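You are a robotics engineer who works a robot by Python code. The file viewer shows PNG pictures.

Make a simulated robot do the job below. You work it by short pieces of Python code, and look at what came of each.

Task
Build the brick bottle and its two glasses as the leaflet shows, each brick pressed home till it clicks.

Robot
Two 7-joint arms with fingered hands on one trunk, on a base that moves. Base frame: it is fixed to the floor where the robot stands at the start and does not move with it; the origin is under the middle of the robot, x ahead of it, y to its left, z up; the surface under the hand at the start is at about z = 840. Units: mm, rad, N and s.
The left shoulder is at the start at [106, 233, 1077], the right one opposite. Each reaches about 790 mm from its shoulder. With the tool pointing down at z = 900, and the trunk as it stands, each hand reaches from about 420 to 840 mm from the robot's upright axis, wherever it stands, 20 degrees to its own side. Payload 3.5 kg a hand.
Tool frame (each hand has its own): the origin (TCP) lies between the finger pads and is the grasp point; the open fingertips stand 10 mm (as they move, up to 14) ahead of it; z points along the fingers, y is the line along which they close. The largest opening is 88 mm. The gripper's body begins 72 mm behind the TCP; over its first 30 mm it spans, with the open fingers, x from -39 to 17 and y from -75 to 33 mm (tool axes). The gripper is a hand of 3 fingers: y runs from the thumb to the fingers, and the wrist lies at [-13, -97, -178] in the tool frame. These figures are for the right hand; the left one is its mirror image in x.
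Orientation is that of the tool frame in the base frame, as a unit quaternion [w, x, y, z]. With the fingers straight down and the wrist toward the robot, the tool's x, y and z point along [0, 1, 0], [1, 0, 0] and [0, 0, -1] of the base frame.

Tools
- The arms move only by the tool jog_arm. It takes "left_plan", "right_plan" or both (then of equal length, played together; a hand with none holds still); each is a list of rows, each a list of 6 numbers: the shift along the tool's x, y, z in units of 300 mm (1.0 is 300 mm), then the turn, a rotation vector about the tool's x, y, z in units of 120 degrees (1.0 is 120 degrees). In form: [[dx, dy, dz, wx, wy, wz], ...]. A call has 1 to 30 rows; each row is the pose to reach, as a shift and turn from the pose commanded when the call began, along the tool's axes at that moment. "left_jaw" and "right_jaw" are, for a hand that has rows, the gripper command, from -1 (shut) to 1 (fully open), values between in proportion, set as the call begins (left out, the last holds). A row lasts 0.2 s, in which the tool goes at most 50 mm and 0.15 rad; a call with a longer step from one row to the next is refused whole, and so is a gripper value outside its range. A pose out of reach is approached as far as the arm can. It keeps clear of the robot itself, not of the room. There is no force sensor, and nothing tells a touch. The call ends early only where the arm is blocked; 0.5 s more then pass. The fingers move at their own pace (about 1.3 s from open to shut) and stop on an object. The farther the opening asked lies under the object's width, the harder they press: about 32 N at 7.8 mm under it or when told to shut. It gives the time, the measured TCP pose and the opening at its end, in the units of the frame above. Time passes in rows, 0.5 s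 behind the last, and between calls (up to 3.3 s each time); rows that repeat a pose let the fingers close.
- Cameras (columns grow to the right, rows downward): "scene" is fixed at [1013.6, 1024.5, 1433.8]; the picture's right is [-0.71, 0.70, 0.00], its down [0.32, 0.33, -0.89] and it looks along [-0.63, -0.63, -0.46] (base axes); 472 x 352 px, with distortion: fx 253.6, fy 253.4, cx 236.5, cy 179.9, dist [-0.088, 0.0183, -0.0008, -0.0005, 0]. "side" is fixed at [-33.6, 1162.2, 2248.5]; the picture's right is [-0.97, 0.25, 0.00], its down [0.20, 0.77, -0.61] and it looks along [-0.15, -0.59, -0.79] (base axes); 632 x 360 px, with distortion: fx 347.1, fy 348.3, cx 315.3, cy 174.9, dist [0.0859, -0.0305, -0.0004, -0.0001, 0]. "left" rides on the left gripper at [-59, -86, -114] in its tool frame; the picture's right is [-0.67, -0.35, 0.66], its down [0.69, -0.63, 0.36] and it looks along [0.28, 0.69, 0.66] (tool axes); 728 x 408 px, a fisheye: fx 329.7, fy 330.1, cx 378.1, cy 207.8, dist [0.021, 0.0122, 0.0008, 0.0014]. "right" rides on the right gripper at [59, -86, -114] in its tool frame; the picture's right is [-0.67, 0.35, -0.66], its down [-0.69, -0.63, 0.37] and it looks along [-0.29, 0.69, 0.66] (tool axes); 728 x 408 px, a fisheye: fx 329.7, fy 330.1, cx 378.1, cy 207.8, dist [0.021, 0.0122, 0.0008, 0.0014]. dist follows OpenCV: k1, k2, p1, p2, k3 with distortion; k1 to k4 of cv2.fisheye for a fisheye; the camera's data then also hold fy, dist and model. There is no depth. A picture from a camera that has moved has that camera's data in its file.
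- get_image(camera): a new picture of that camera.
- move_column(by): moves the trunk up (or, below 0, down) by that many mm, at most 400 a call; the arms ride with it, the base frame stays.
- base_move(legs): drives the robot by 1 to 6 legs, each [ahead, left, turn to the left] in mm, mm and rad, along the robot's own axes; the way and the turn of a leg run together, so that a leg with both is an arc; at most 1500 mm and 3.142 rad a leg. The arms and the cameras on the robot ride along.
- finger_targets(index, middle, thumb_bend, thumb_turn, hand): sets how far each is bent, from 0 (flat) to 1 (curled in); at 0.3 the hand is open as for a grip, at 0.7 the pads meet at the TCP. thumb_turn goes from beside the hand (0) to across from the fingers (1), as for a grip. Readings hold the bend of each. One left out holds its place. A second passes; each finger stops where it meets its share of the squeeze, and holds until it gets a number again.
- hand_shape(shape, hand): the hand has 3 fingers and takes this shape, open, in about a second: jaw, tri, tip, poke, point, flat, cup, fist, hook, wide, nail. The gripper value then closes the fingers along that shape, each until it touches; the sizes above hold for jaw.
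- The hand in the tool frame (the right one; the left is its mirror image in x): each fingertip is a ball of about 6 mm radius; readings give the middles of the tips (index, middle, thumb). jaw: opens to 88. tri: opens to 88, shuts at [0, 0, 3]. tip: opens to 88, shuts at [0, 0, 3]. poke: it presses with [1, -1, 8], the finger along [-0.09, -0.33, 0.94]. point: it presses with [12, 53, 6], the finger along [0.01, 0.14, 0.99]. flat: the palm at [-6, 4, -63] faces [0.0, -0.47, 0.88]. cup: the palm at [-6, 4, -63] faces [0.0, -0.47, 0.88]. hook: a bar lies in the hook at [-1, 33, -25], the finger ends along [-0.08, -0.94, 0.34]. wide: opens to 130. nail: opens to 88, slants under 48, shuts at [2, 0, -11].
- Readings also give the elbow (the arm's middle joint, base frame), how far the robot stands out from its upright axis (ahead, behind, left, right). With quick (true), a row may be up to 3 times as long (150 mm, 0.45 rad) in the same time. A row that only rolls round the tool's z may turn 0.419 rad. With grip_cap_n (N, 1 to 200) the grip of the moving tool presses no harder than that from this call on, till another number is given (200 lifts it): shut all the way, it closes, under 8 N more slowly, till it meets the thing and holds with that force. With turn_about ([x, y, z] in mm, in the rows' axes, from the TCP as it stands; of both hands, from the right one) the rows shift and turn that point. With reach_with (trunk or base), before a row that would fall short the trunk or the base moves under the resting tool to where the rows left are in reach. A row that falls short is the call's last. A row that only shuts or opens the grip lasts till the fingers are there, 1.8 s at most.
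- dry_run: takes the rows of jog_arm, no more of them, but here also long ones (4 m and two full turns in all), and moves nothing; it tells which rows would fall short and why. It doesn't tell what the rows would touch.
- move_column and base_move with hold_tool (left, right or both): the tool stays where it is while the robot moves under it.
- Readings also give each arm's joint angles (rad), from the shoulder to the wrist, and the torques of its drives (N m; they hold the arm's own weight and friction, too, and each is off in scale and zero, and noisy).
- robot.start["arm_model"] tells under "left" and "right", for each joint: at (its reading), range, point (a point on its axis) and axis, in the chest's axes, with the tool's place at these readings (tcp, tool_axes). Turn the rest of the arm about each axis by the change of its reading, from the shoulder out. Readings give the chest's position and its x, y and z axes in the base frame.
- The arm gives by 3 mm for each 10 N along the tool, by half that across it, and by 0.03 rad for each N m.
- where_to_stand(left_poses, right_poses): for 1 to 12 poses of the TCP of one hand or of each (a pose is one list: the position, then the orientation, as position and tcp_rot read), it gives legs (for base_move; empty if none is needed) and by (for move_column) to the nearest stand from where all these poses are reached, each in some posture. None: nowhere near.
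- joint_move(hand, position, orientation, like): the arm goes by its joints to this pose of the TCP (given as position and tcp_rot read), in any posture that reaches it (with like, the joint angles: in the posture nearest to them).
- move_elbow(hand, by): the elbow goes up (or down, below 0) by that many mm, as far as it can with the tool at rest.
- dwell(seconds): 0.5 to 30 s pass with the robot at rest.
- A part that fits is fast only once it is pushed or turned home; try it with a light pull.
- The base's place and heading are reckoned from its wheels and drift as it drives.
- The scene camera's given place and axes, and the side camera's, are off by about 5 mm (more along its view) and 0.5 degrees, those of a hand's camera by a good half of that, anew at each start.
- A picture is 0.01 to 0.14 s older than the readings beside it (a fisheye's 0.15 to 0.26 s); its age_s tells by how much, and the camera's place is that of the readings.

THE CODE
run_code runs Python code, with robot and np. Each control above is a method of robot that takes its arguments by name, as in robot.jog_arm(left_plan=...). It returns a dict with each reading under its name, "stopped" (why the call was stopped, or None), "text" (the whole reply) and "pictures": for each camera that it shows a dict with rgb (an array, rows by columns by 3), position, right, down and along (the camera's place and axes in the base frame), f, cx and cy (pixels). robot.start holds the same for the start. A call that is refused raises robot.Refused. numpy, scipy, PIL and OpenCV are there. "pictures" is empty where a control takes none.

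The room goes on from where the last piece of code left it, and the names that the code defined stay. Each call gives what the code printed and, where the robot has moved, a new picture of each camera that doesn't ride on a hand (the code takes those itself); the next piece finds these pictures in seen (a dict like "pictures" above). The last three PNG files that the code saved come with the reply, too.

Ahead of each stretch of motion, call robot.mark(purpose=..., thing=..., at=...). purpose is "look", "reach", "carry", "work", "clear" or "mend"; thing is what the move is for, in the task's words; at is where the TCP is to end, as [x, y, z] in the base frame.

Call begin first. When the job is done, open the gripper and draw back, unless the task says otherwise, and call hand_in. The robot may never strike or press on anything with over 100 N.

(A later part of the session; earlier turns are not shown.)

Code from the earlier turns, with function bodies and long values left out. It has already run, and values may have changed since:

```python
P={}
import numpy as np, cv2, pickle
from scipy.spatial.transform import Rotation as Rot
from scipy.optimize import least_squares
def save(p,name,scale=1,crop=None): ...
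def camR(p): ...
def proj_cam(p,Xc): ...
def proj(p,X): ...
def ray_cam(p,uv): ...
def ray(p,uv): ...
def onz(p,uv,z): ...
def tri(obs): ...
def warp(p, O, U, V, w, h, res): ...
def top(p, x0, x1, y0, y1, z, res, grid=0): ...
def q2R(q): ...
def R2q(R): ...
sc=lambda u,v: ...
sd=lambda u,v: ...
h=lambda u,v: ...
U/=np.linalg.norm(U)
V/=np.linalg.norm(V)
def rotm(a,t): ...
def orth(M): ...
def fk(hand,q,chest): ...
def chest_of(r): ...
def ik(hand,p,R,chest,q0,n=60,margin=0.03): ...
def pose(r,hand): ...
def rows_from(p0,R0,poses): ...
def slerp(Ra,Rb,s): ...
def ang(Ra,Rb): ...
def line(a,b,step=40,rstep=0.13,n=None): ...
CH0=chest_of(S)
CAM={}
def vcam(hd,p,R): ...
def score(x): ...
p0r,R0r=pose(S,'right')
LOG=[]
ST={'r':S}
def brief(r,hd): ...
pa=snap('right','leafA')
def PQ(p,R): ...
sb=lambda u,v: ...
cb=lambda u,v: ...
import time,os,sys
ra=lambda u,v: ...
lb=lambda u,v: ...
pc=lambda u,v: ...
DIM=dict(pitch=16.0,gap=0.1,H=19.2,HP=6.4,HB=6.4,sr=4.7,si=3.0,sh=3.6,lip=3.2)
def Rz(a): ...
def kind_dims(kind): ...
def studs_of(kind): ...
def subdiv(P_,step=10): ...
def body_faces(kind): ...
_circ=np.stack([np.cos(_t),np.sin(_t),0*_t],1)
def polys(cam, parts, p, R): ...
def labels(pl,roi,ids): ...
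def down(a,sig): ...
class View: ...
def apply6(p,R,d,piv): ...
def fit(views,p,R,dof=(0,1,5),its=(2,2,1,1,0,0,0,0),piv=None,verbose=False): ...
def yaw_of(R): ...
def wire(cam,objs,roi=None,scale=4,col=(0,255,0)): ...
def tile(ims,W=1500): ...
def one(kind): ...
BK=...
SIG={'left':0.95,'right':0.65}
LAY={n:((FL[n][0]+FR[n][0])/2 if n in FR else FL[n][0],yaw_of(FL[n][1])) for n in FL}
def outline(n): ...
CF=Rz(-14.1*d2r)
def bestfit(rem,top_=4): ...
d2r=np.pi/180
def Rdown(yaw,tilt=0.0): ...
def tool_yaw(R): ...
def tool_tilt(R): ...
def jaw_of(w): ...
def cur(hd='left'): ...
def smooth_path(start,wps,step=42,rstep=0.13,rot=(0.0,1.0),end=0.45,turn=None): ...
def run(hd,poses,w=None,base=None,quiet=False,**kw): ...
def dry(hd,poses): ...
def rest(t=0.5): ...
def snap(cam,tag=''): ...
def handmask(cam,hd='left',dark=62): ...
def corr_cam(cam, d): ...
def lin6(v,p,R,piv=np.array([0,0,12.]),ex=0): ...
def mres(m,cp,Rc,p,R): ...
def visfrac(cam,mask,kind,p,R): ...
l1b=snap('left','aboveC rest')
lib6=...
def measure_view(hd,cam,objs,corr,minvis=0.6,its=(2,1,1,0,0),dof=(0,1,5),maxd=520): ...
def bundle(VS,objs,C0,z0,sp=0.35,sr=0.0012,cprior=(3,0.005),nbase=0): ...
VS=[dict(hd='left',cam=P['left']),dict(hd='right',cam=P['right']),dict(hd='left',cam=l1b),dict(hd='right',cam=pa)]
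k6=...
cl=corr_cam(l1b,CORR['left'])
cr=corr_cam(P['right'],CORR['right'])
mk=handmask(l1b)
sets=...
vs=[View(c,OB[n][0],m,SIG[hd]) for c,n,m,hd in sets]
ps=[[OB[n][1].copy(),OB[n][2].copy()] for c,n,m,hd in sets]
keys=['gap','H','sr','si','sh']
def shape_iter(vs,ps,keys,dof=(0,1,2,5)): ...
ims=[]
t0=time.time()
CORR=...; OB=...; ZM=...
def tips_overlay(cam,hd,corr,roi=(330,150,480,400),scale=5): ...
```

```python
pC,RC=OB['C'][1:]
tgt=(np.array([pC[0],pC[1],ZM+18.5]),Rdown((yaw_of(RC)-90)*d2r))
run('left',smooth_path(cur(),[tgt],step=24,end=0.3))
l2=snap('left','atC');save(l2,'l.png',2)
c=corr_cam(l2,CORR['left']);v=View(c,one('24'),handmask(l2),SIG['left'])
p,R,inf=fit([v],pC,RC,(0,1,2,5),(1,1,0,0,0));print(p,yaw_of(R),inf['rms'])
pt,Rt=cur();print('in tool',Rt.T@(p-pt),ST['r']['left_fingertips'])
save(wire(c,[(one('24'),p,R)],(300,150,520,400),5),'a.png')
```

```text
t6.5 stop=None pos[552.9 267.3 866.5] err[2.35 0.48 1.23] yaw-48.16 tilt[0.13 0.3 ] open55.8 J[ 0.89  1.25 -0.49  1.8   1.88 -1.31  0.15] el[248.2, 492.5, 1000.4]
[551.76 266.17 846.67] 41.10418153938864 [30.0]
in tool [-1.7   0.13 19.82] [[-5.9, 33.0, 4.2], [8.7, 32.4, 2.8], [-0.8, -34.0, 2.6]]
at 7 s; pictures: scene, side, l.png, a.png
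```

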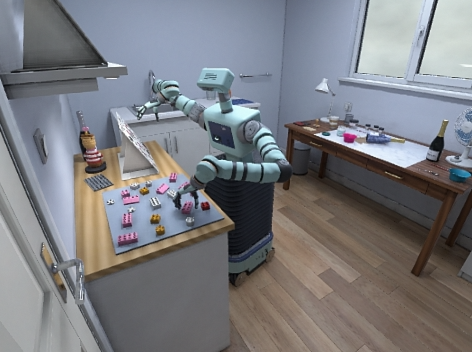

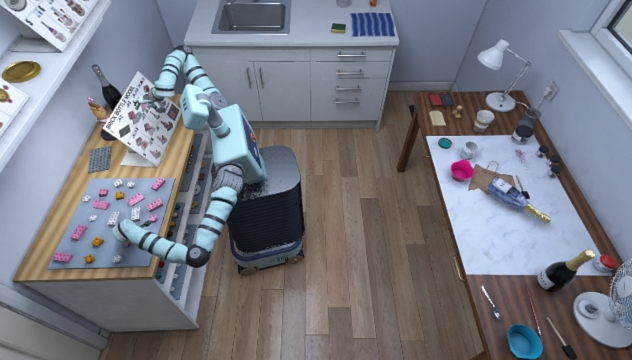

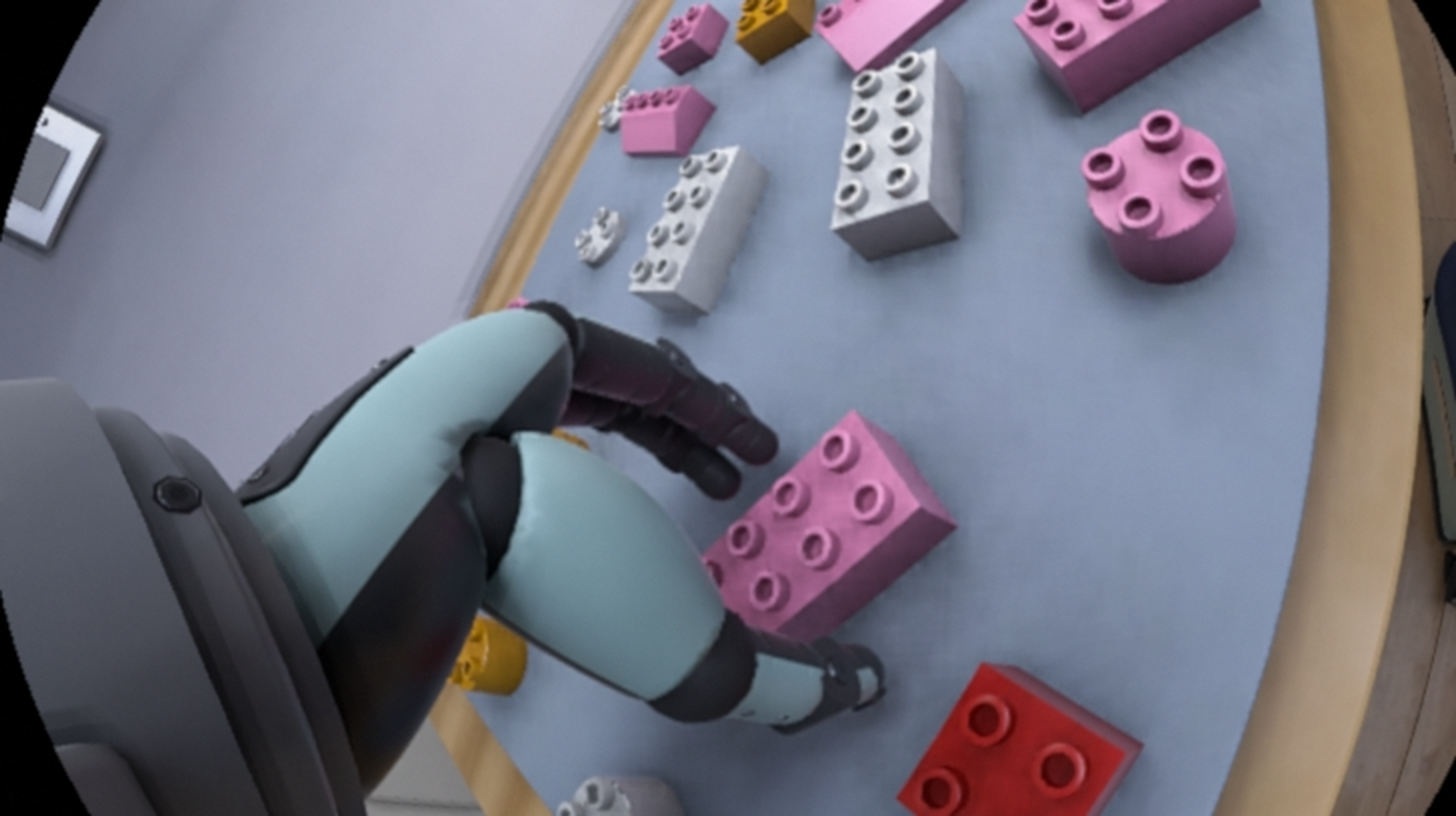

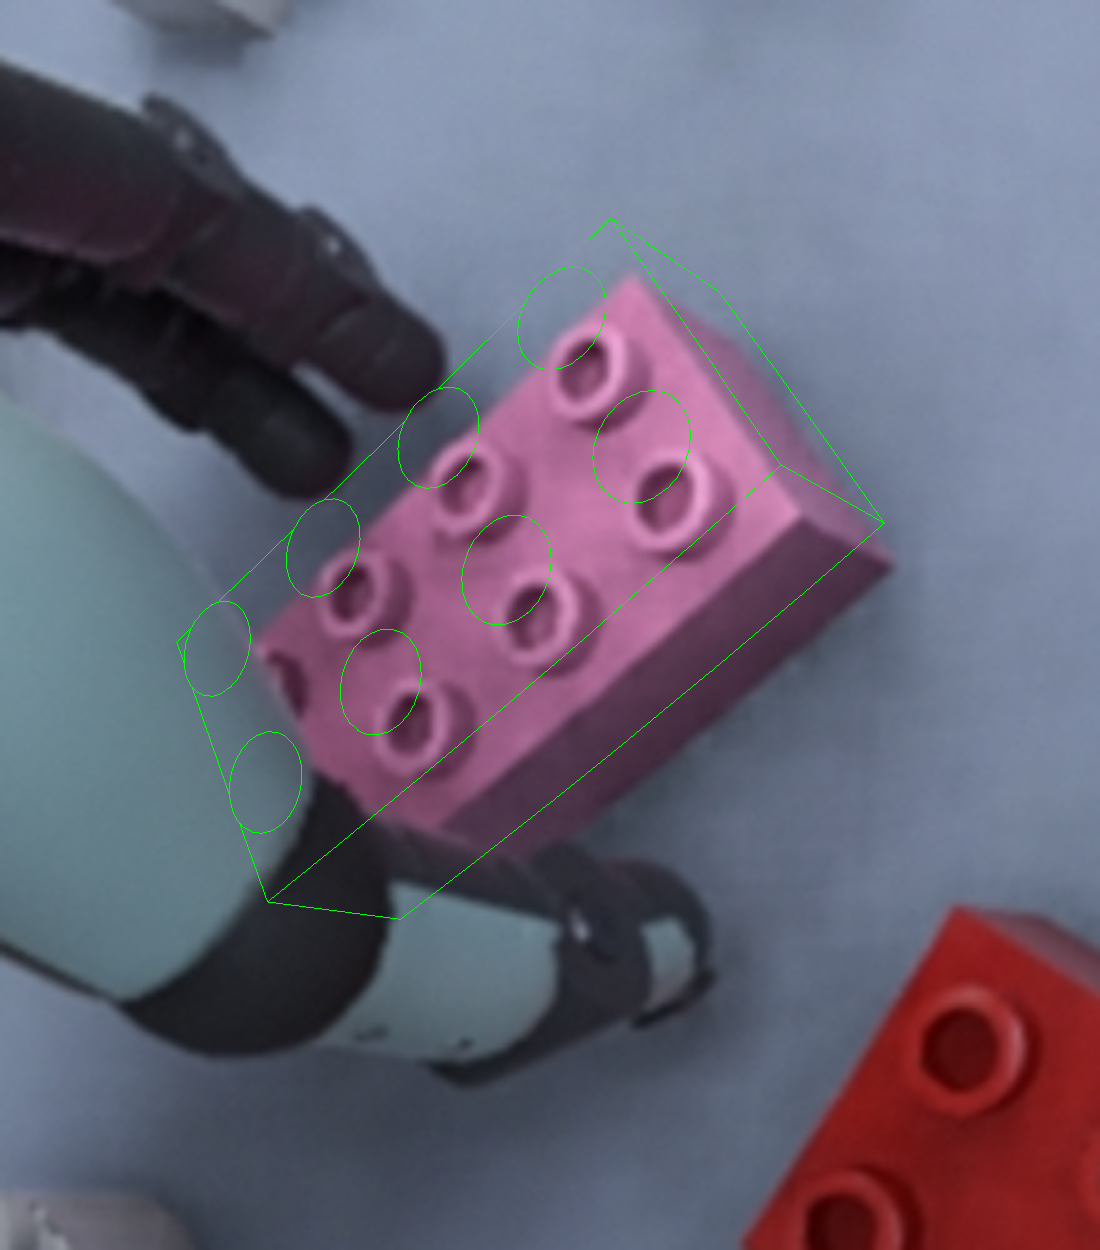

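```python
print(l2['age_s'],l2['position'])
l2=snap('left','atC rest');print(l2['age_s'],l2['position'])
c=corr_cam(l2,CORR['left']);v=View(c,one('24'),handmask(l2),SIG['left'])
p,R,inf=fit([v],pC,RC,(0,1,2,5),(3,2,2,1,1,0,0,0));print(p,yaw_of(R),inf['rms'])
pt,Rt=cur();print('in tool',Rt.T@(p-pt))
save(wire(c,[(one('24'),p,R)]+[OB[n] for n in 'FGQLB'],(300,0,640,408),3),'a.png')
```

```text
0.236 [450.5 293.3 979.3]
0.236 [450.5 293.3 979.3]
[553.44 265.75 845.33] 42.54214647425634 [32.2]
in tool [-0.74  1.56 21.16]
at 7 s; pictures: a.png
```

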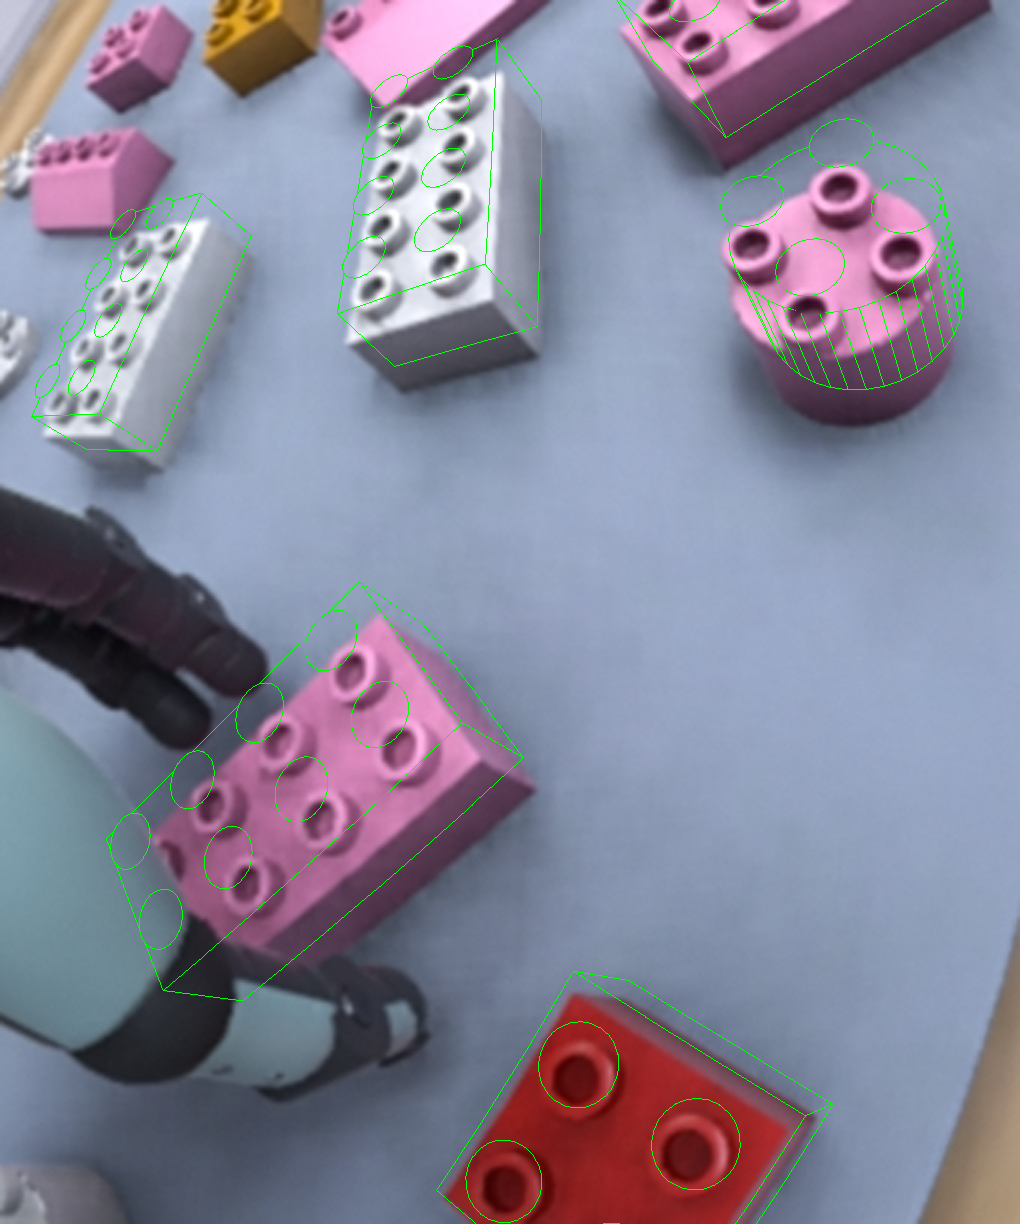

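```python
r=rest();print(r['clock'],cur()[0],tool_yaw(cur()[1]),tool_tilt(cur()[1]))
l2=snap('left','atC rest');print(l2['age_s'],l2['position'])
c=corr_cam(l2,CORR['left']);v=View(c,one('24'),handmask(l2),SIG['left'])
p,R,inf=fit([v],pC,RC,(0,1,2,5),(3,2,2,1,1,0,0,0));print(p,yaw_of(R),inf['rms'])
pt,Rt=cur();print('in tool',Rt.T@(p-pt))
save(wire(c,[(one('24'),p,R)]+[OB[n] for n in 'FGQLB'],(300,0,640,408),3),'a.png')
```

```text
7.0 [552.8 267.4 866.8] -48.0562591265345 [0.24 0.34]
0.244 [450.3 293.2 979.6]
[552.59 268.39 845.69] 41.50683792759429 [14.1]
in tool [ 0.36 -0.84 21.12]
at 7 s; pictures: scene, side, a.png
```

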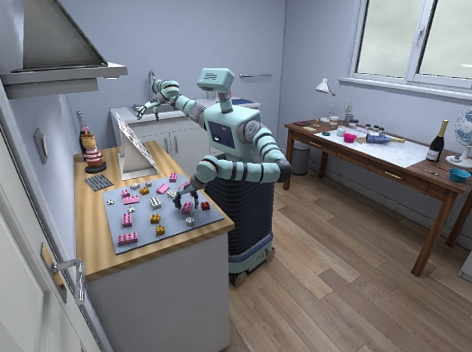

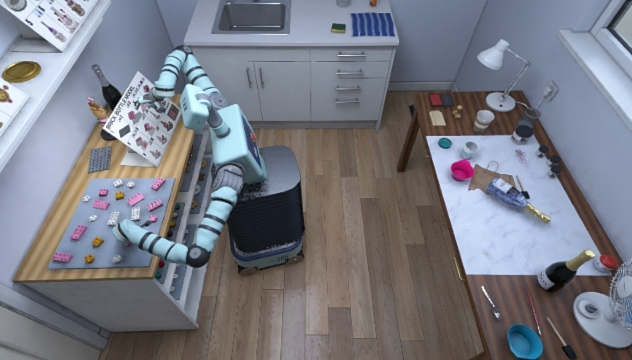

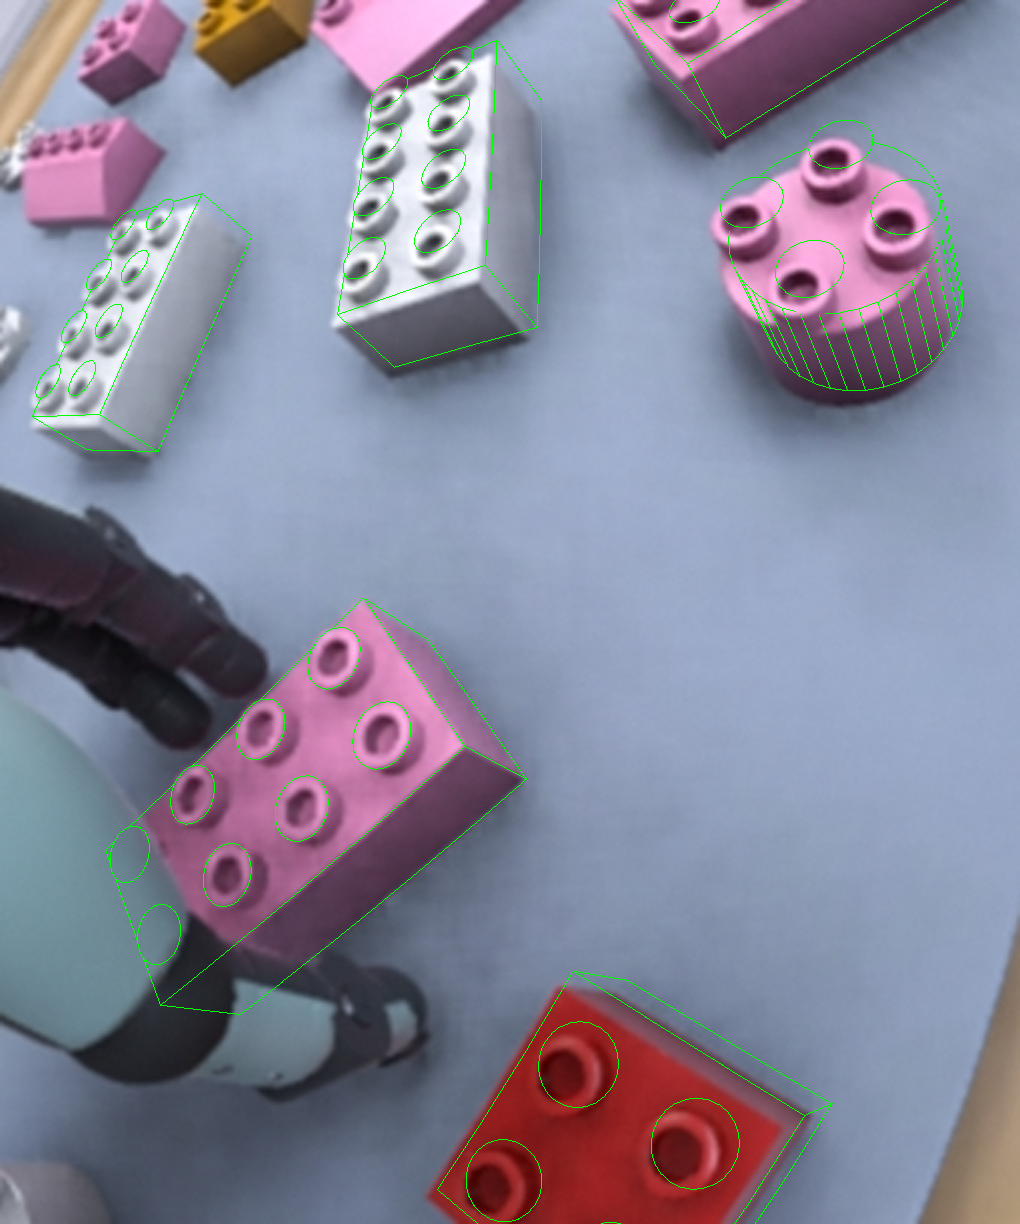

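```python
for cam,hd in [(P['left'],'left'),(l1b,'left'),(LOG[3][1],'left'),(l2,'left'),(P['right'],'right'),(pa,'right')]:
    rd=cam['read'];p,R=pose(rd,hd);pf,Rf,_,_=fk(hd,rd[hd+'_joint angles'],chest_of(rd))
    print(hd,cam.get('tag'),'cam in tool',R.T@(cam['position']-p),Rot.from_matrix((R.T@camR(cam))@CAM[hd][1].T).as_rotvec()*1000,'| in fk',Rf.T@(cam['position']-pf),Rot.from_matrix((Rf.T@camR(cam))@CAM[hd][1].T).as_rotvec()*1000)
VS=[VS[0],VS[1],VS[3],dict(hd='left',cam=l2)]
for rep in range(2):
    VS[3]['m']=measure_view('left',l2,OB,CORR['left'],its=(3,2,2,1,0,0) if rep==0 else (1,0,0))
    CORR,ZM,OB,E,sd_,rms=bundle(VS,OB,CORR,ZM)
    print([len(v['m']) for v in VS],'L',CORR['left']*k6,'R',CORR['right']*k6,'z',ZM,'rms',rms);print(E*k6)
print(OB['C'][1],yaw_of(OB['C'][2]))
save(tips_overlay(l2,'left',CORR['left']),'a.png')
```

```text
left None cam in tool [ -58.22  -86.8  -115.04] [0. 0. 0.] | in fk [ -57.25  -81.49 -111.66] [ 0.63 -0.5  -1.4 ]
left aboveC rest cam in tool [ -59.45  -86.93 -114.78] [-0.44  3.06 -1.68] | in fk [ -55.44  -84.31 -111.19] [ 0.68 -2.5  -1.68]
left atC cam in tool [ -58.37  -87.93 -112.9 ] [-2.1   2.64 -2.32] | in fk [ -54.6   -84.22 -110.61] [ 0.79 -1.02 -0.4 ]
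left atC rest cam in tool [ -58.2   -87.88 -113.07] [-1.1   1.56 -0.73] | in fk [ -54.47  -84.37 -110.76] [ 1.24 -0.44 -1.64]
right None cam in tool [  59.1  -86.  -114.7] [0. 0. 0.] | in fk [  59.65  -81.58 -111.36] [-0.52  0.4  -1.03]
right leafA cam in tool [  60.25  -87.05 -113.1 ] [-1.68  2.04  0.68] | in fk [  62.01  -82.85 -110.01] [ 2.61 -0.42 -0.95]
[20, 16, 3, 9] L [ 1.08 -4.37  5.52 -5.73 -0.26  4.02] R [ 1.82 -0.05  1.23 -2.44  3.47 -7.39] z 847.6315344500863 rms 1.5536350163350299
[[ 0.22  0.14  0.44 -0.4   0.77  0.75]
 [ 0.   -0.15 -0.05  0.02  0.12  0.05]
 [ 0.02  0.15  0.07 -0.16  0.07 -0.4 ]
 [-0.2  -0.2  -0.35  0.11 -0.78 -0.51]]
[20, 16, 3, 9] L [ 1.41 -4.48  4.9  -6.54 -0.1   4.71] R [ 1.45  0.85  1.07 -1.97  3.52 -6.78] z 847.2830843555876 rms 1.4145589971908896
[[ 0.09  0.05  0.29 -0.54  0.17  1.35]
 [-0.   -0.14 -0.08  0.12  0.09  0.14]
 [ 0.02  0.15  0.09 -0.23  0.1  -0.47]
 [-0.08 -0.1  -0.22  0.22 -0.17 -1.01]]
[553.31 265.26 847.28] 41.54957229837476
at 7 s; pictures: a.png
```

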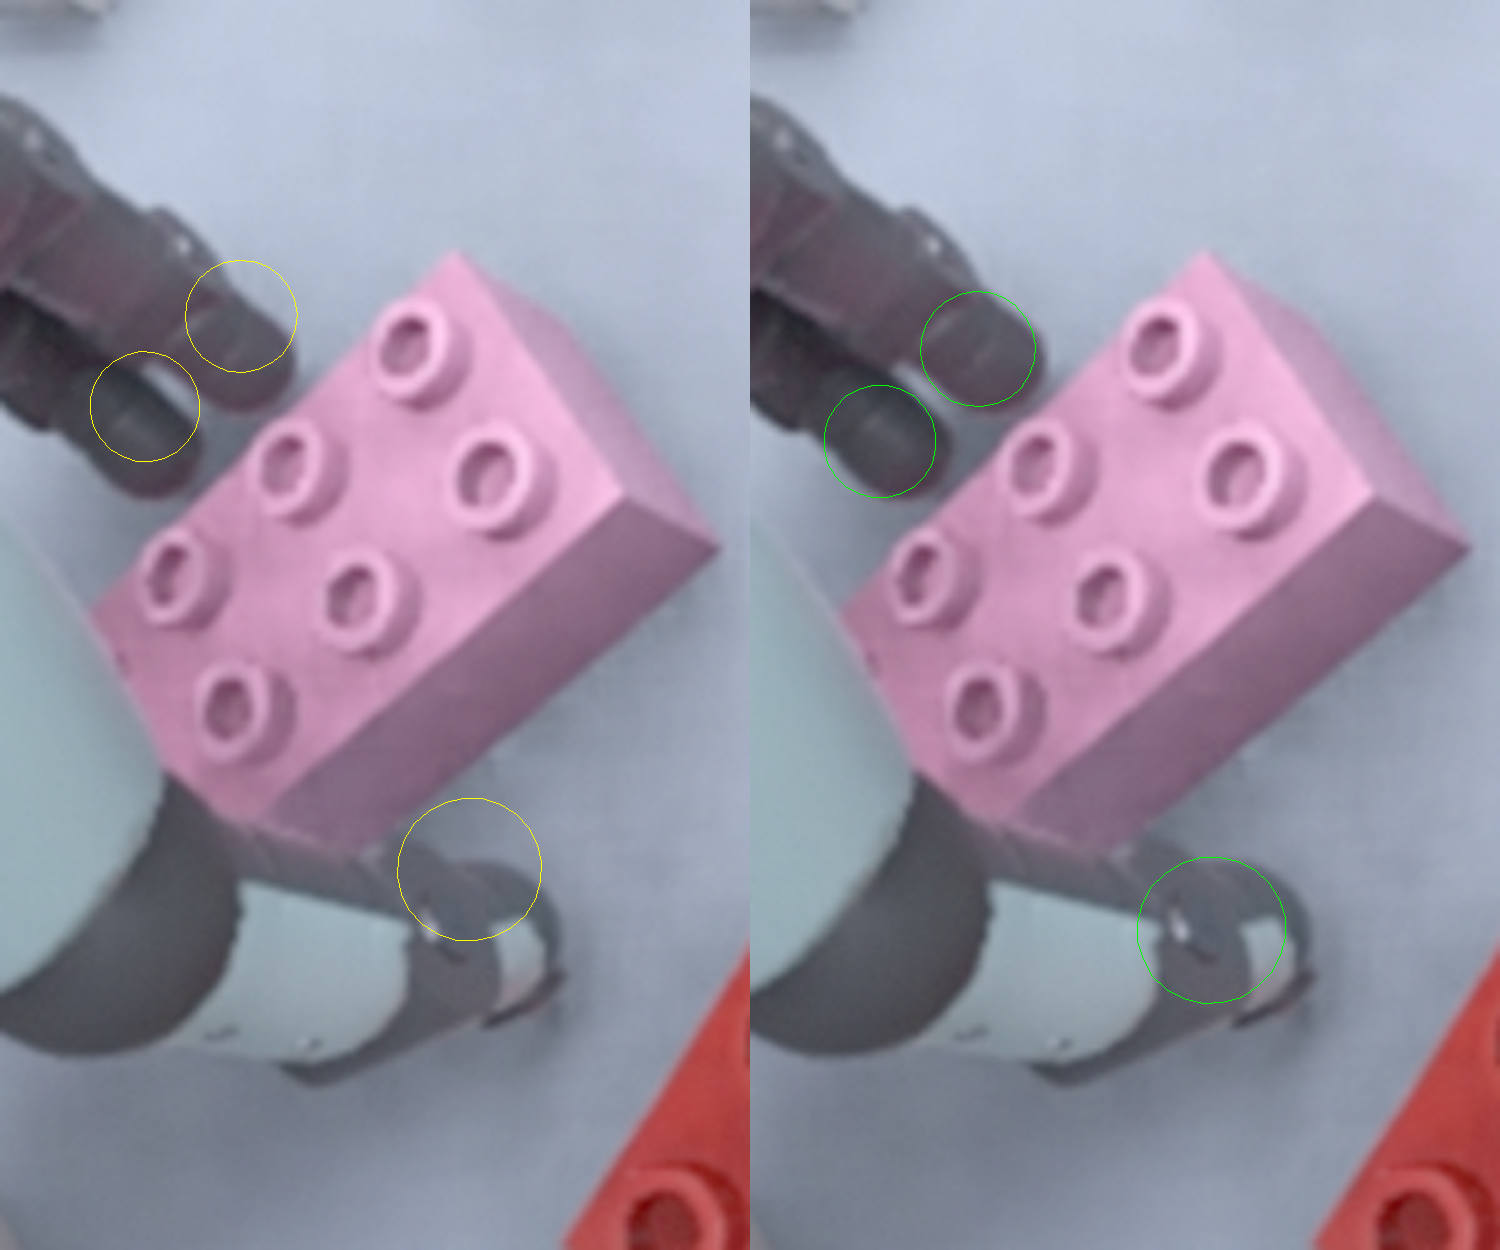

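```python
def grip(hd,w=None,**kw):
    r=robot.jog_arm(**{hd+'_plan':[[0,0,0,0,0,0]],hd+'_jaw':-1 if w is None else jaw_of(w)},**kw);ST['r']=r
    print('t',r['clock'],'open',r[hd+'_opening'],'tips',r[hd+'_fingertips'],'bend',r[hd+'_bend'],'pos',r[hd+'_position'],r['stopped']);return r
r=grip('left')
l3=snap('left','gripC');save(l3,'l.png',2)
c=corr_cam(l3,CORR['left']);v=View(c,one('24'),handmask(l3),SIG['left'])
p,R,inf=fit([v],*OB['C'][1:],range(6),(3,2,2,1,1,0,0,0,0));print(p,yaw_of(R),np.degrees(R[:2,2]),inf['rms'])
pt,Rt=cur();print('in tool',Rt.T@(p-pt))
save(np.hstack([wire(c,[(one('24'),p,R)],(330,180,500,380),4),cv2.resize(v.mask[180:380,330:500,None]*l3['rgb'][180:380,330:500],None,fx=4,fy=4).astype(np.uint8)]),'a.png')
```

```text
t 8.7 open 17.5 tips [[-6.0, 13.4, 3.9], [8.7, 12.7, 4.7], [0.5, -22.5, 3.4]] bend [0.62, 0.63, 0.57, 1.0] pos [552.0, 266.7, 867.1] None
[560.11 265.86 845.02] 45.976140461289155 [-8.79 -7.42] [32.8]
in tool [ 5.33  6.04 22.11]
at 9 s; pictures: scene, side, l.png, a.png
```

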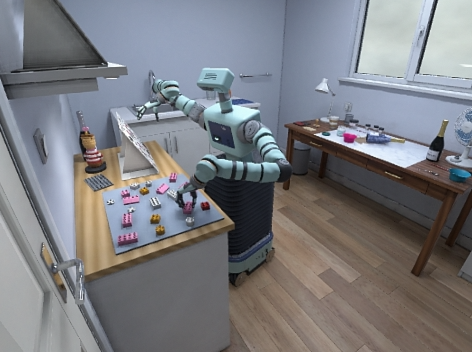

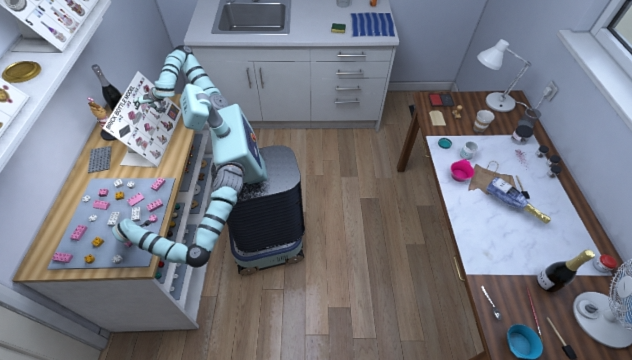

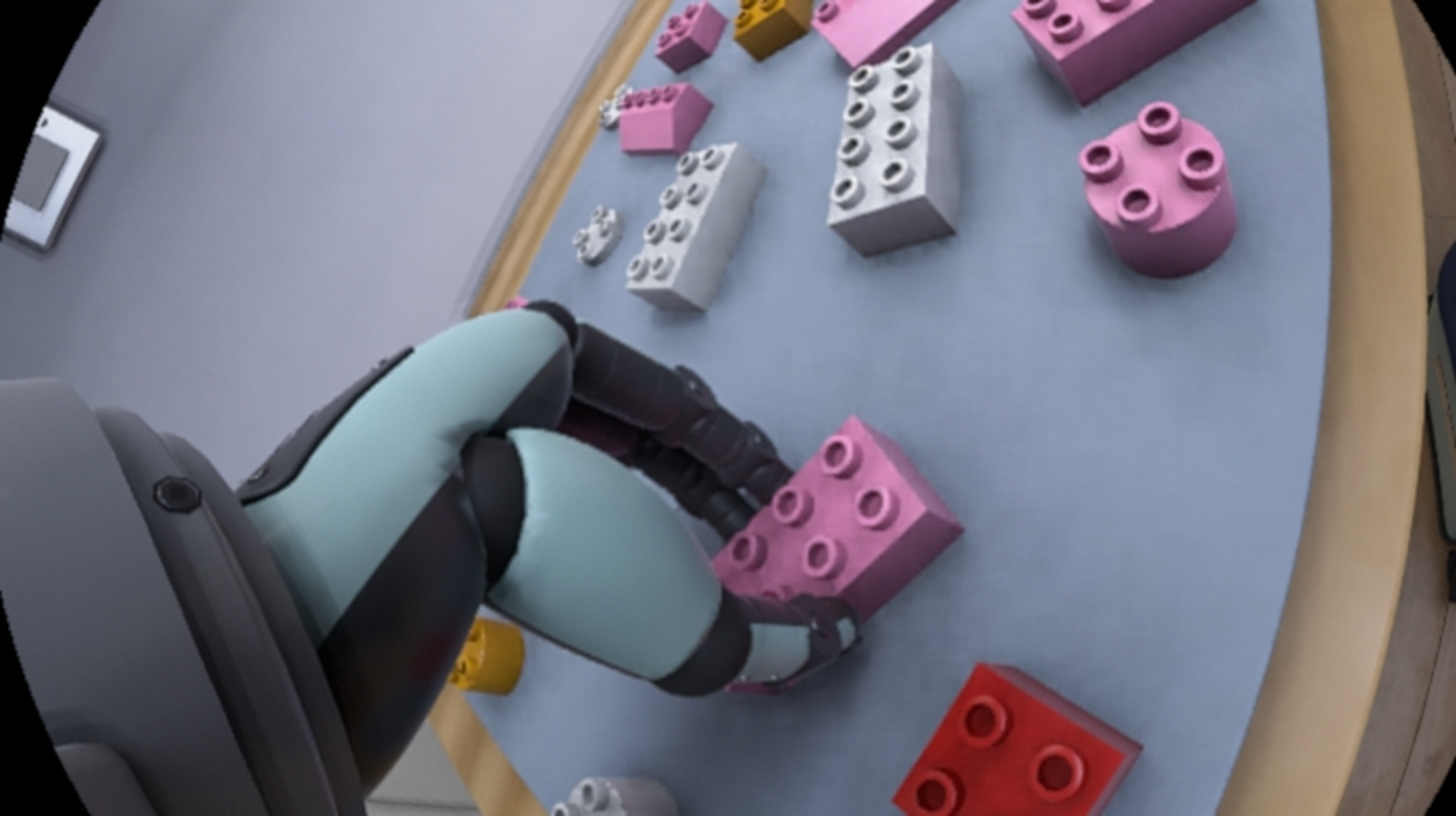

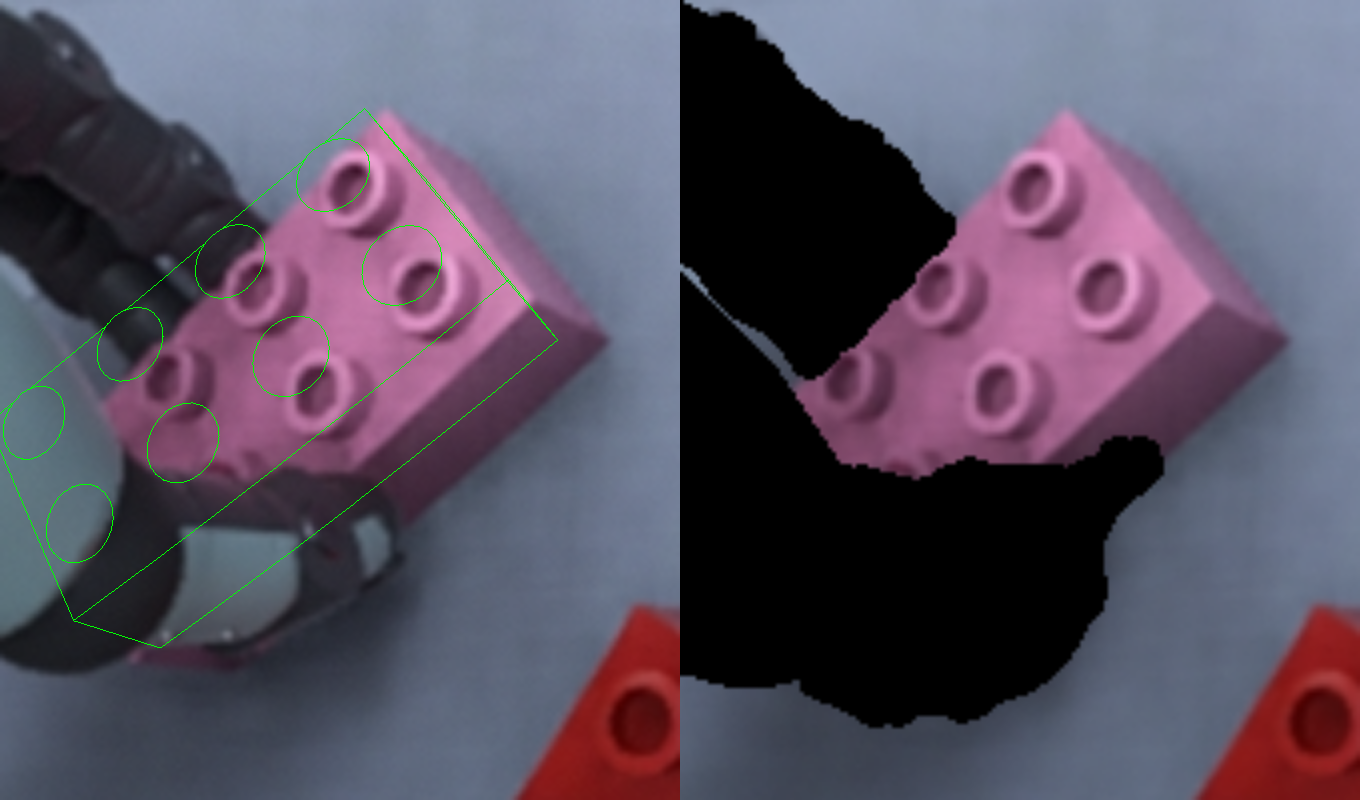

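```python
lib7 = r'''
def coarse(v,p,R,rng=8,step=2,axes=None,yaws=(0,),ex=1.5):
    axes=np.eye(3)[:2] if axes is None else axes;best=None
    def sc(pp,RR):
        if not v.prep(v.cam,pp,RR,ex): return 1e9
        d=(v.I-cv2.GaussianBlur(v.I*v.mask[v.roi[1]:v.roi[3],v.roi[0]:v.roi[2],None],(0,0),4)/(cv2.GaussianBlur(v.mask[v.roi[1]:v.roi[3],v.roi[0]:v.roi[2]],(0,0),4)[...,None]+1e-3))[v.sel]
        return v.rms/np.sqrt((d**2).sum(1).mean())
    for ya in yaws:
        for a in np.arange(-rng,rng+.1,step):
            for b in np.arange(-rng,rng+.1,step):
                pp=p+a*axes[0]+b*axes[1];RR=Rz(ya*d2r)@R;s=sc(pp,RR)
                if best is None or s<best[0]: best=(s,pp,RR)
    return best[1],best[2]
'''
open('lib7.py','w').write(lib7); exec(lib7)
t0=time.time()
p,R=coarse(v,*OB['C'][1:],6,2);print(p,time.time()-t0)
p,R,inf=fit([v],p,R,(0,1,5),(1,1,0));print(p,yaw_of(R),inf['rms'])
p,R,inf=fit([v],p,R,(0,1,2,5),(0,0,0));print(p,yaw_of(R),inf['rms'])
p,R,inf=fit([v],p,R,range(6),(0,0,0,0,0,0));print(p,yaw_of(R),np.degrees(R[:2,2]),inf['rms'],inf['last'])
print('in tool',Rt.T@(p-pt))
save(wire(c,[(one('24'),p,R)],(330,180,500,380),5),'a.png')
```

```text
[549.31 267.26 847.28] 2.733238697052002
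[548.81 267.27 847.28] 44.189425765187636 [13.5]
[549.55 267.07 846.31] 44.19771943699936 [13.2]
[550.09 266.99 845.99] 44.38226976829222 [-0.65 -0.04] [13.4] [-0.02 -0.   -0.01 -0.    0.   -0.  ]
in tool [-1.36 -1.5  21.1 ]
at 9 s; pictures: a.png
```

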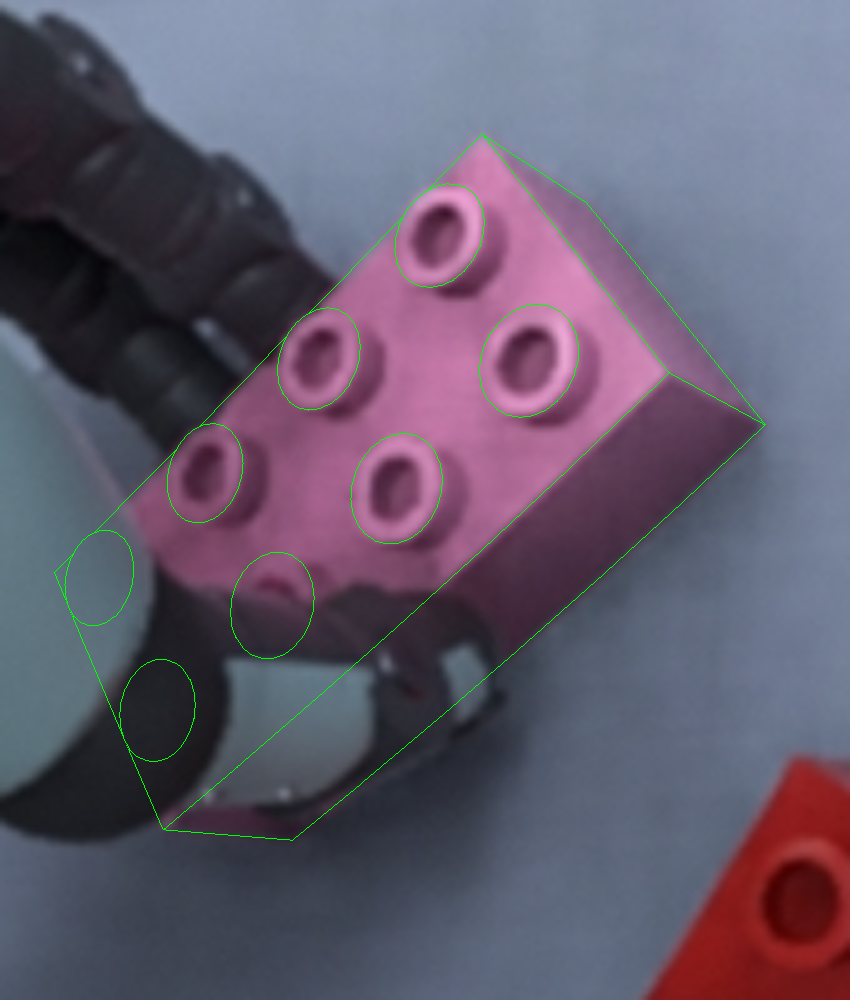

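```python
HELD=(camR(c).T@(p-c['position']),camR(c).T@R)
cl=corr_cam(P['left'],CORR['left']);cr=corr_cam(P['right'],CORR['right']);ca_=corr_cam(pa,CORR['right'])
c1,e=tri([(cl,h(1256,27)),(cr,h(699,426))]);c2,e2=tri([(cl,h(1169,2)),(cr,h(748,354))]);print(c1,e,c2,e2)
BL=tri([(ca_,h(94,430)),(cr,h(473,646))])[0];print('BL',BL)
# leaflet plane from panel-grid crossings seen in two right-hand pictures
g1=tri([(ca_,h(533,384)),(cr,h(906,671))]);g2=tri([(ca_,h(236,317)),(cr,h(618,592))]);g3=tri([(ca_,h(398,180)),(cr,h(782,506))]);print(g1,g2,g3)
def base_chest(bx,by,hd_deg,ch=CH0):
    Q=Rz(hd_deg*d2r);return (Q@ch[0]+[bx,by,0],Q@ch[1])
TLl=np.array([598,-178,1110.]);LP=np.array([TLl+U*a+V*b for a in np.linspace(0,420,43) for b in np.linspace(0,300,31)])
STAND=np.array([[x,y,z] for x,y in [(600,-265),(580,-265),(590,-300)] for z in np.linspace(850,1060,15)])
FIG=np.array([[700+45*np.cos(t),-425+45*np.sin(t),z] for t in np.linspace(0,6.28,12) for z in np.linspace(850,1100,10)])
OBS=np.vstack([LP,STAND,FIG])
def body_spheres(hand,q,ch):
    p,R,pts,ax=fk(hand,q,ch);s=-1 if hand=='left' else 1;out=[]
    for a,b,r in [(pts[1],pts[3],55),(pts[3],pts[5],48),(pts[5],pts[6],52),(pts[6],p+R@np.array([-s*11,-30,-90]),42)]:
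        out+=[(*(a+(b-a)*t),r) for t in np.linspace(0,1,8)]
    out.append((*(p+R@np.array([s*59,-86,-114])),30));out.append((*(p+R@np.array([0,20,-40])),30));out.append((*(p+R@np.array([0,-20,-40])),28))
    return np.array(out)
def clear(hand,q,ch):
    B_=body_spheres(hand,q,ch);d=(np.linalg.norm(B_[:,None,:3]-OBS[None],axis=-1).min(1)-B_[:,3]).min()
    return round(d),round((874-(B_[:,:3]@CF)[:,0]-B_[:,3]).min()),round((B_[:32,2]-B_[:32,3]).min()-847)
qL=ST['r']['left_joint angles']
for bx,by,hd_ in [(0,0,-45),(0,0,-60),(0,0,-75),(25,50,-60),(25,50,-75),(35,100,-60),(35,100,-75),(60,60,-90),(100,100,-104)]:
    ch=base_chest(bx,by,hd_);sh=fk('left',qL,ch)[2][1]
    for tp in [[735,-269,872],[735,-237,872]]:
        q,e,er=ik('left',np.array(tp,float),Rdown(-93*d2r),ch,qL,n=100)
        print((bx,by,hd_),'sh',sh[:2],tp,'err',round(e,1),q,'el',fk('left',q,ch)[2][3],clear('left',q,ch))
```

```text
[ 682.27 -174.32  851.21] [1.046397914057497, 1.1414045167804654] [ 783.28 -177.96  844.19] [0.181292811970673, 0.19320133777545628]
BL [ 456.46 -133.22  846.59]
(array([ 510.8 , -264.62, 1009.66]), [7.020764947852309, 6.0940040975602505]) (array([ 500.47, -158.75,  926.48]), [0.4937942286198547, 0.43142784701290315]) (array([ 541.51, -173.  , 1005.36]), [0.20272833310319233, 0.18083827487786994])
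(0, 0, -45) sh [237.47  99.32] [735, -269, 872] err 0.0 [ 1.41  0.82 -0.55  0.6   1.96 -1.54 -0.47] el [ 524.93    1.03 1027.36] (62, 44, 73)
(0, 0, -45) sh [237.47  99.32] [735, -237, 872] err 0.1 [ 1.3   0.93 -0.54  0.79  2.01 -1.56 -0.41] el [ 532.91   41.24 1015.83] (92, 51, 73)
(0, 0, -60) sh [255.09  34.47] [735, -269, 872] err 0.1 [ 0.93  1.28 -0.38  1.04  2.13 -1.46 -0.35] el [ 554.38   32.8  1017.83] (67, 44, 73)
(0, 0, -60) sh [255.09  34.47] [735, -237, 872] err 0.1 [ 0.8   1.36 -0.33  1.12  2.2  -1.43 -0.37] el [ 553.42   64.59 1023.13] (98, 51, 73)
(0, 0, -75) sh [255.32 -32.72] [735, -269, 872] err 0.1 [-0.02  1.64  0.11  1.15  2.52 -1.19 -0.58] el [ 551.49   30.63 1077.04] (67, 44, 73)
(0, 0, -75) sh [255.32 -32.72] [735, -237, 872] err 0.0 [-0.51  1.76  0.36  1.18  2.79 -1.06 -0.78] el [ 543.56   45.01 1115.59] (89, 51, 73)
(25, 50, -60) sh [280.09  84.47] [735, -269, 872] err 0.1 [ 1.03  1.2  -0.44  1.05  2.03 -1.44 -0.25] el [ 576.94   51.42 1012.14] (67, 44, 73)
(25, 50, -60) sh [280.09  84.47] [735, -237, 872] err 0.0 [ 0.91  1.29 -0.39  1.15  2.09 -1.41 -0.25] el [ 579.03   85.56 1015.76] (98, 51, 73)
(25, 50, -75) sh [280.32  17.28] [735, -269, 872] err 0.1 [ 0.27  1.64 -0.13  1.22  2.4  -1.13 -0.44] el [ 580.23   55.92 1073.72] (67, 44, 73)
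(25, 50, -75) sh [280.32  17.28] [735, -237, 872] err 0.0 [-0.08  1.67  0.14  1.27  2.47 -1.09 -0.51] el [ 575.45   82.52 1085.74] (98, 51, 73)
(35, 100, -60) sh [290.09 134.47] [735, -269, 872] err 0.0 [ 1.18  1.07 -0.49  0.91  1.94 -1.44 -0.24] el [ 578.08   52.3  1012.41] (67, 44, 73)
(35, 100, -60) sh [290.09 134.47] [735, -237, 872] err 0.1 [ 1.06  1.16 -0.46  1.05  1.99 -1.43 -0.21] el [ 585.19   89.35 1010.42] (98, 51, 73)
(35, 100, -75) sh [290.32  67.28] [735, -269, 872] err 0.0 [ 0.58  1.5  -0.24  1.15  2.2  -1.25 -0.29] el [ 592.04   65.3  1042.17] (67, 44, 73)
(35, 100, -75) sh [290.32  67.28] [735, -237, 872] err 0.0 [ 0.35  1.59 -0.14  1.24  2.3  -1.17 -0.35] el [ 591.46   96.81 1060.38] (98, 51, 73)
(60, 60, -90) sh [298.15 -37.69] [735, -269, 872] err 0.1 [ 1.76  2.28 -2.09  1.45  2.76 -0.85 -0.81] el [ 576.54   30.22 1151.62] (67, 44, 73)
(60, 60, -90) sh [298.15 -37.69] [735, -237, 872] err 0.0 [ 1.67  2.35 -2.06  1.5   2.83 -0.85 -0.89] el [ 568.23   50.33 1159.4 ] (92, 51, 73)
(100, 100, -104) sh [307.44 -52.4 ] [735, -269, 872] err 0.0 [ 1.63  2.54 -2.11  1.52  2.83 -0.8  -0.88] el [ 578.23   24.84 1164.3 ] (67, 44, 73)
(100, 100, -104) sh [307.44 -52.4 ] [735, -237, 872] err 22.2 [ 1.61  2.54 -2.12  1.53  2.83 -0.83 -0.9 ] el [ 577.45   25.06 1166.51] (74, 47, 66)
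at 9 s; pictures: none, as the robot has not moved
```

```python
TL=np.array([541.5,-173,1005.4])-V*112-U*9;print('TL',TL)
gi,gj=np.meshgrid(np.linspace(200,402,12),np.linspace(30,285,14));G=TL+gi[...,None]*U+gj[...,None]*V
pA,RA=cur('right')
for a in range(0,-45,-4):
    Q=Rz(a*d2r);p=Q@pA;R=Q@RA;print(a,p,np.array(score(np.r_[p,Rot.from_matrix(R@R0r.T).as_rotvec()])))
print('sink edge',onz(P['side'],np.array([[186,43],[398,43.]]),880),'table',onz(P['side'],np.array([[415,93],[465,274.]]),760))
qR=ST['r']['right_joint angles']
for a in [-25,-30,-57]:
  ch=base_chest(0,0,a)
  for pos,rv in [([335,-470,1085],[0.15,-0.25,-0.45]),([340,-490,1080],[0.25,-0.2,-0.45]),([330,-500,1060],[0.3,-0.3,-0.45])]:
    q,e,er=ik('right',np.array(pos,float),Rot.from_rotvec(rv).as_matrix()@R0r,ch,qR,n=100);print(a,pos,np.array(score(np.r_[pos,rv])),round(e,1),q)
```

```text
TL [ 597.78 -182.78 1102.16]
0 [ 412.7 -266.  1101. ] [ 0.57  0.75 81.56]
-4 [ 393.14 -294.14 1101.  ] [ 0.64  0.81 89.41]
-8 [ 371.66 -320.85 1101.  ] [ 0.68  0.88 99.47]
-12 [ 348.38 -345.99 1101.  ] [  0.88   0.89 111.68]
-16 [ 323.39 -369.45 1101.  ] [  0.95   0.91 125.98]
-20 [ 296.83 -391.11 1101.  ] [  1.     0.92 142.3 ]
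-24 [ 268.83 -410.86 1101.  ] [  0.96   0.92 160.57]
-28 [ 239.51 -428.61 1101.  ] [  0.9    0.92 180.69]
-32 [ 209.03 -444.28 1101.  ] [  0.8    0.9  202.56]
-36 [ 177.53 -457.78 1101.  ] [  0.62   0.87 226.09]
-40 [ 145.17 -469.05 1101.  ] [  0.43   0.85 251.15]
-44 [ 112.09 -478.03 1101.  ] [  0.28   0.82 277.63]
sink edge [[  281.43 -1175.64   880.  ]
 [-1127.11  -825.93   880.  ]] table [[-1113.35  -440.88   760.  ]
 [ -816.29   739.8    760.  ]]
-25 [335, -470, 1085] [ 0.95  1.04 79.71] 0.1 [ 2.01  1.85 -1.34  2.19 -1.98  1.2  -2.45]
-25 [340, -490, 1080] [ 0.96  1.05 65.05] 0.0 [ 1.99  1.85 -1.38  2.07 -1.81  1.13 -2.57]
-25 [330, -500, 1060] [ 0.97  1.08 62.51] 0.0 [ 1.97  1.96 -1.48  2.15 -1.79  0.88 -2.48]
-30 [335, -470, 1085] [ 0.95  1.04 79.71] 0.1 [ 1.96  1.7  -1.28  2.13 -2.01  1.2  -2.44]
-30 [340, -490, 1080] [ 0.96  1.05 65.05] 0.0 [ 1.93  1.69 -1.3   2.   -1.83  1.13 -2.56]
-30 [330, -500, 1060] [ 0.97  1.08 62.51] 0.0 [ 1.89  1.8  -1.38  2.09 -1.81  0.88 -2.44]
-57 [335, -470, 1085] [ 0.95  1.04 79.71] 0.0 [ 1.93  0.88 -1.12  1.66 -2.1   1.24 -2.62]
-57 [340, -490, 1080] [ 0.96  1.05 65.05] 0.0 [ 1.91  0.85 -1.11  1.51 -1.95  1.23 -2.76]
-57 [330, -500, 1060] [ 0.97  1.08 62.51] 0.1 [ 1.81  0.93 -1.1   1.62 -1.94  1.04 -2.64]
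at 9 s; pictures: none, as the robot has not moved
```

```python
p0,R0=cur()
tgt=(np.array([630,110,945.]),Rdown(-68*d2r))
path=smooth_path(cur(),[p0+[0,0,75],tgt],step=36,rot=(0.25,1));print(dry('left',path))
robot.mark(purpose='carry',thing='first pink 2x4 brick to the base plate',at=[735.,-269.,872.])
run('left',path)
r=robot.base_move(legs=[[0,0,-18*d2r]],hold_tool='left');ST['r']=r;print(r['text'])
rest()
pb=snap('right','leafB');l4=snap('left','carry')
save(pb,'r.png',2);save(l4,'l.png',2)
save(warp(corr_cam(pb,CORR['right']),TL-10*U-10*V,U,V,440,320,0.28),'a.png')
```

```text
every row is in reach
t11.4 stop=None pos[631.1 111.3 943.9] err[ 1.1  1.3 -1.1] yaw-67.99 tilt[0.11 0.02] open13.5 J[ 1.45  0.79 -0.69  1.31  2.04 -1.62  0.02] el[378.3, 358.0, 1031.0]
clock: 14.5
left_position: [632.0, 105.4, 942.8]
left_tcp_rot: [0.0, 0.983, 0.184, -0.003]
left_opening: 13.4
left_shape: jaw
left_bend: [0.64, 0.63, 0.58, 1.0]
left_fingertips: [[-5.2, 11.5, 3.1], [8.7, 12.7, 4.7], [-0.8, -19.2, 2.8]]
left_joint angles: [1.049, 1.318, -0.45, 1.663, 2.149, -1.515, 0.091]
left_joint torques: [10.58, 8.77, 6.16, 0.31, 0.18, 0.27, 0.04]
left_elbow: [403.7, 384.4, 1038.4]
right_position: [307.5, -383.3, 1101.7]
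right_tcp_rot: [0.153, 0.879, 0.449, -0.043]
right_opening: 87.8
right_shape: jaw
right_bend: [0.3, 0.3, 0.3, 0.97]
right_fingertips: [[5.2, 49.4, 2.0], [-8.6, 50.1, 3.1], [0.3, -50.2, 1.0]]
right_joint angles: [2.393, 1.614, -1.401, 2.47, -2.538, 2.292, -2.513]
right_joint torques: [6.66, -2.78, 3.45, -3.06, -0.48, -0.03, 0.11]
right_elbow: [43.0, -519.3, 1223.1]
trunk travel left (down, up): [-149.0, 305.0]
robot x, y, heading: [-0.4, -2.9, -0.326]
stands out: [607.0, 264.0, 566.0, 543.0]
chest position: [43.9, -14.2, 1066.2]
chest axes: [[0.9186, -0.3089, -0.2463], [0.3187, 0.9479, -0.0003], [0.2336, -0.0782, 0.9692]]
at 15 s; pictures: scene, side, r.png, l.png, a.png
```

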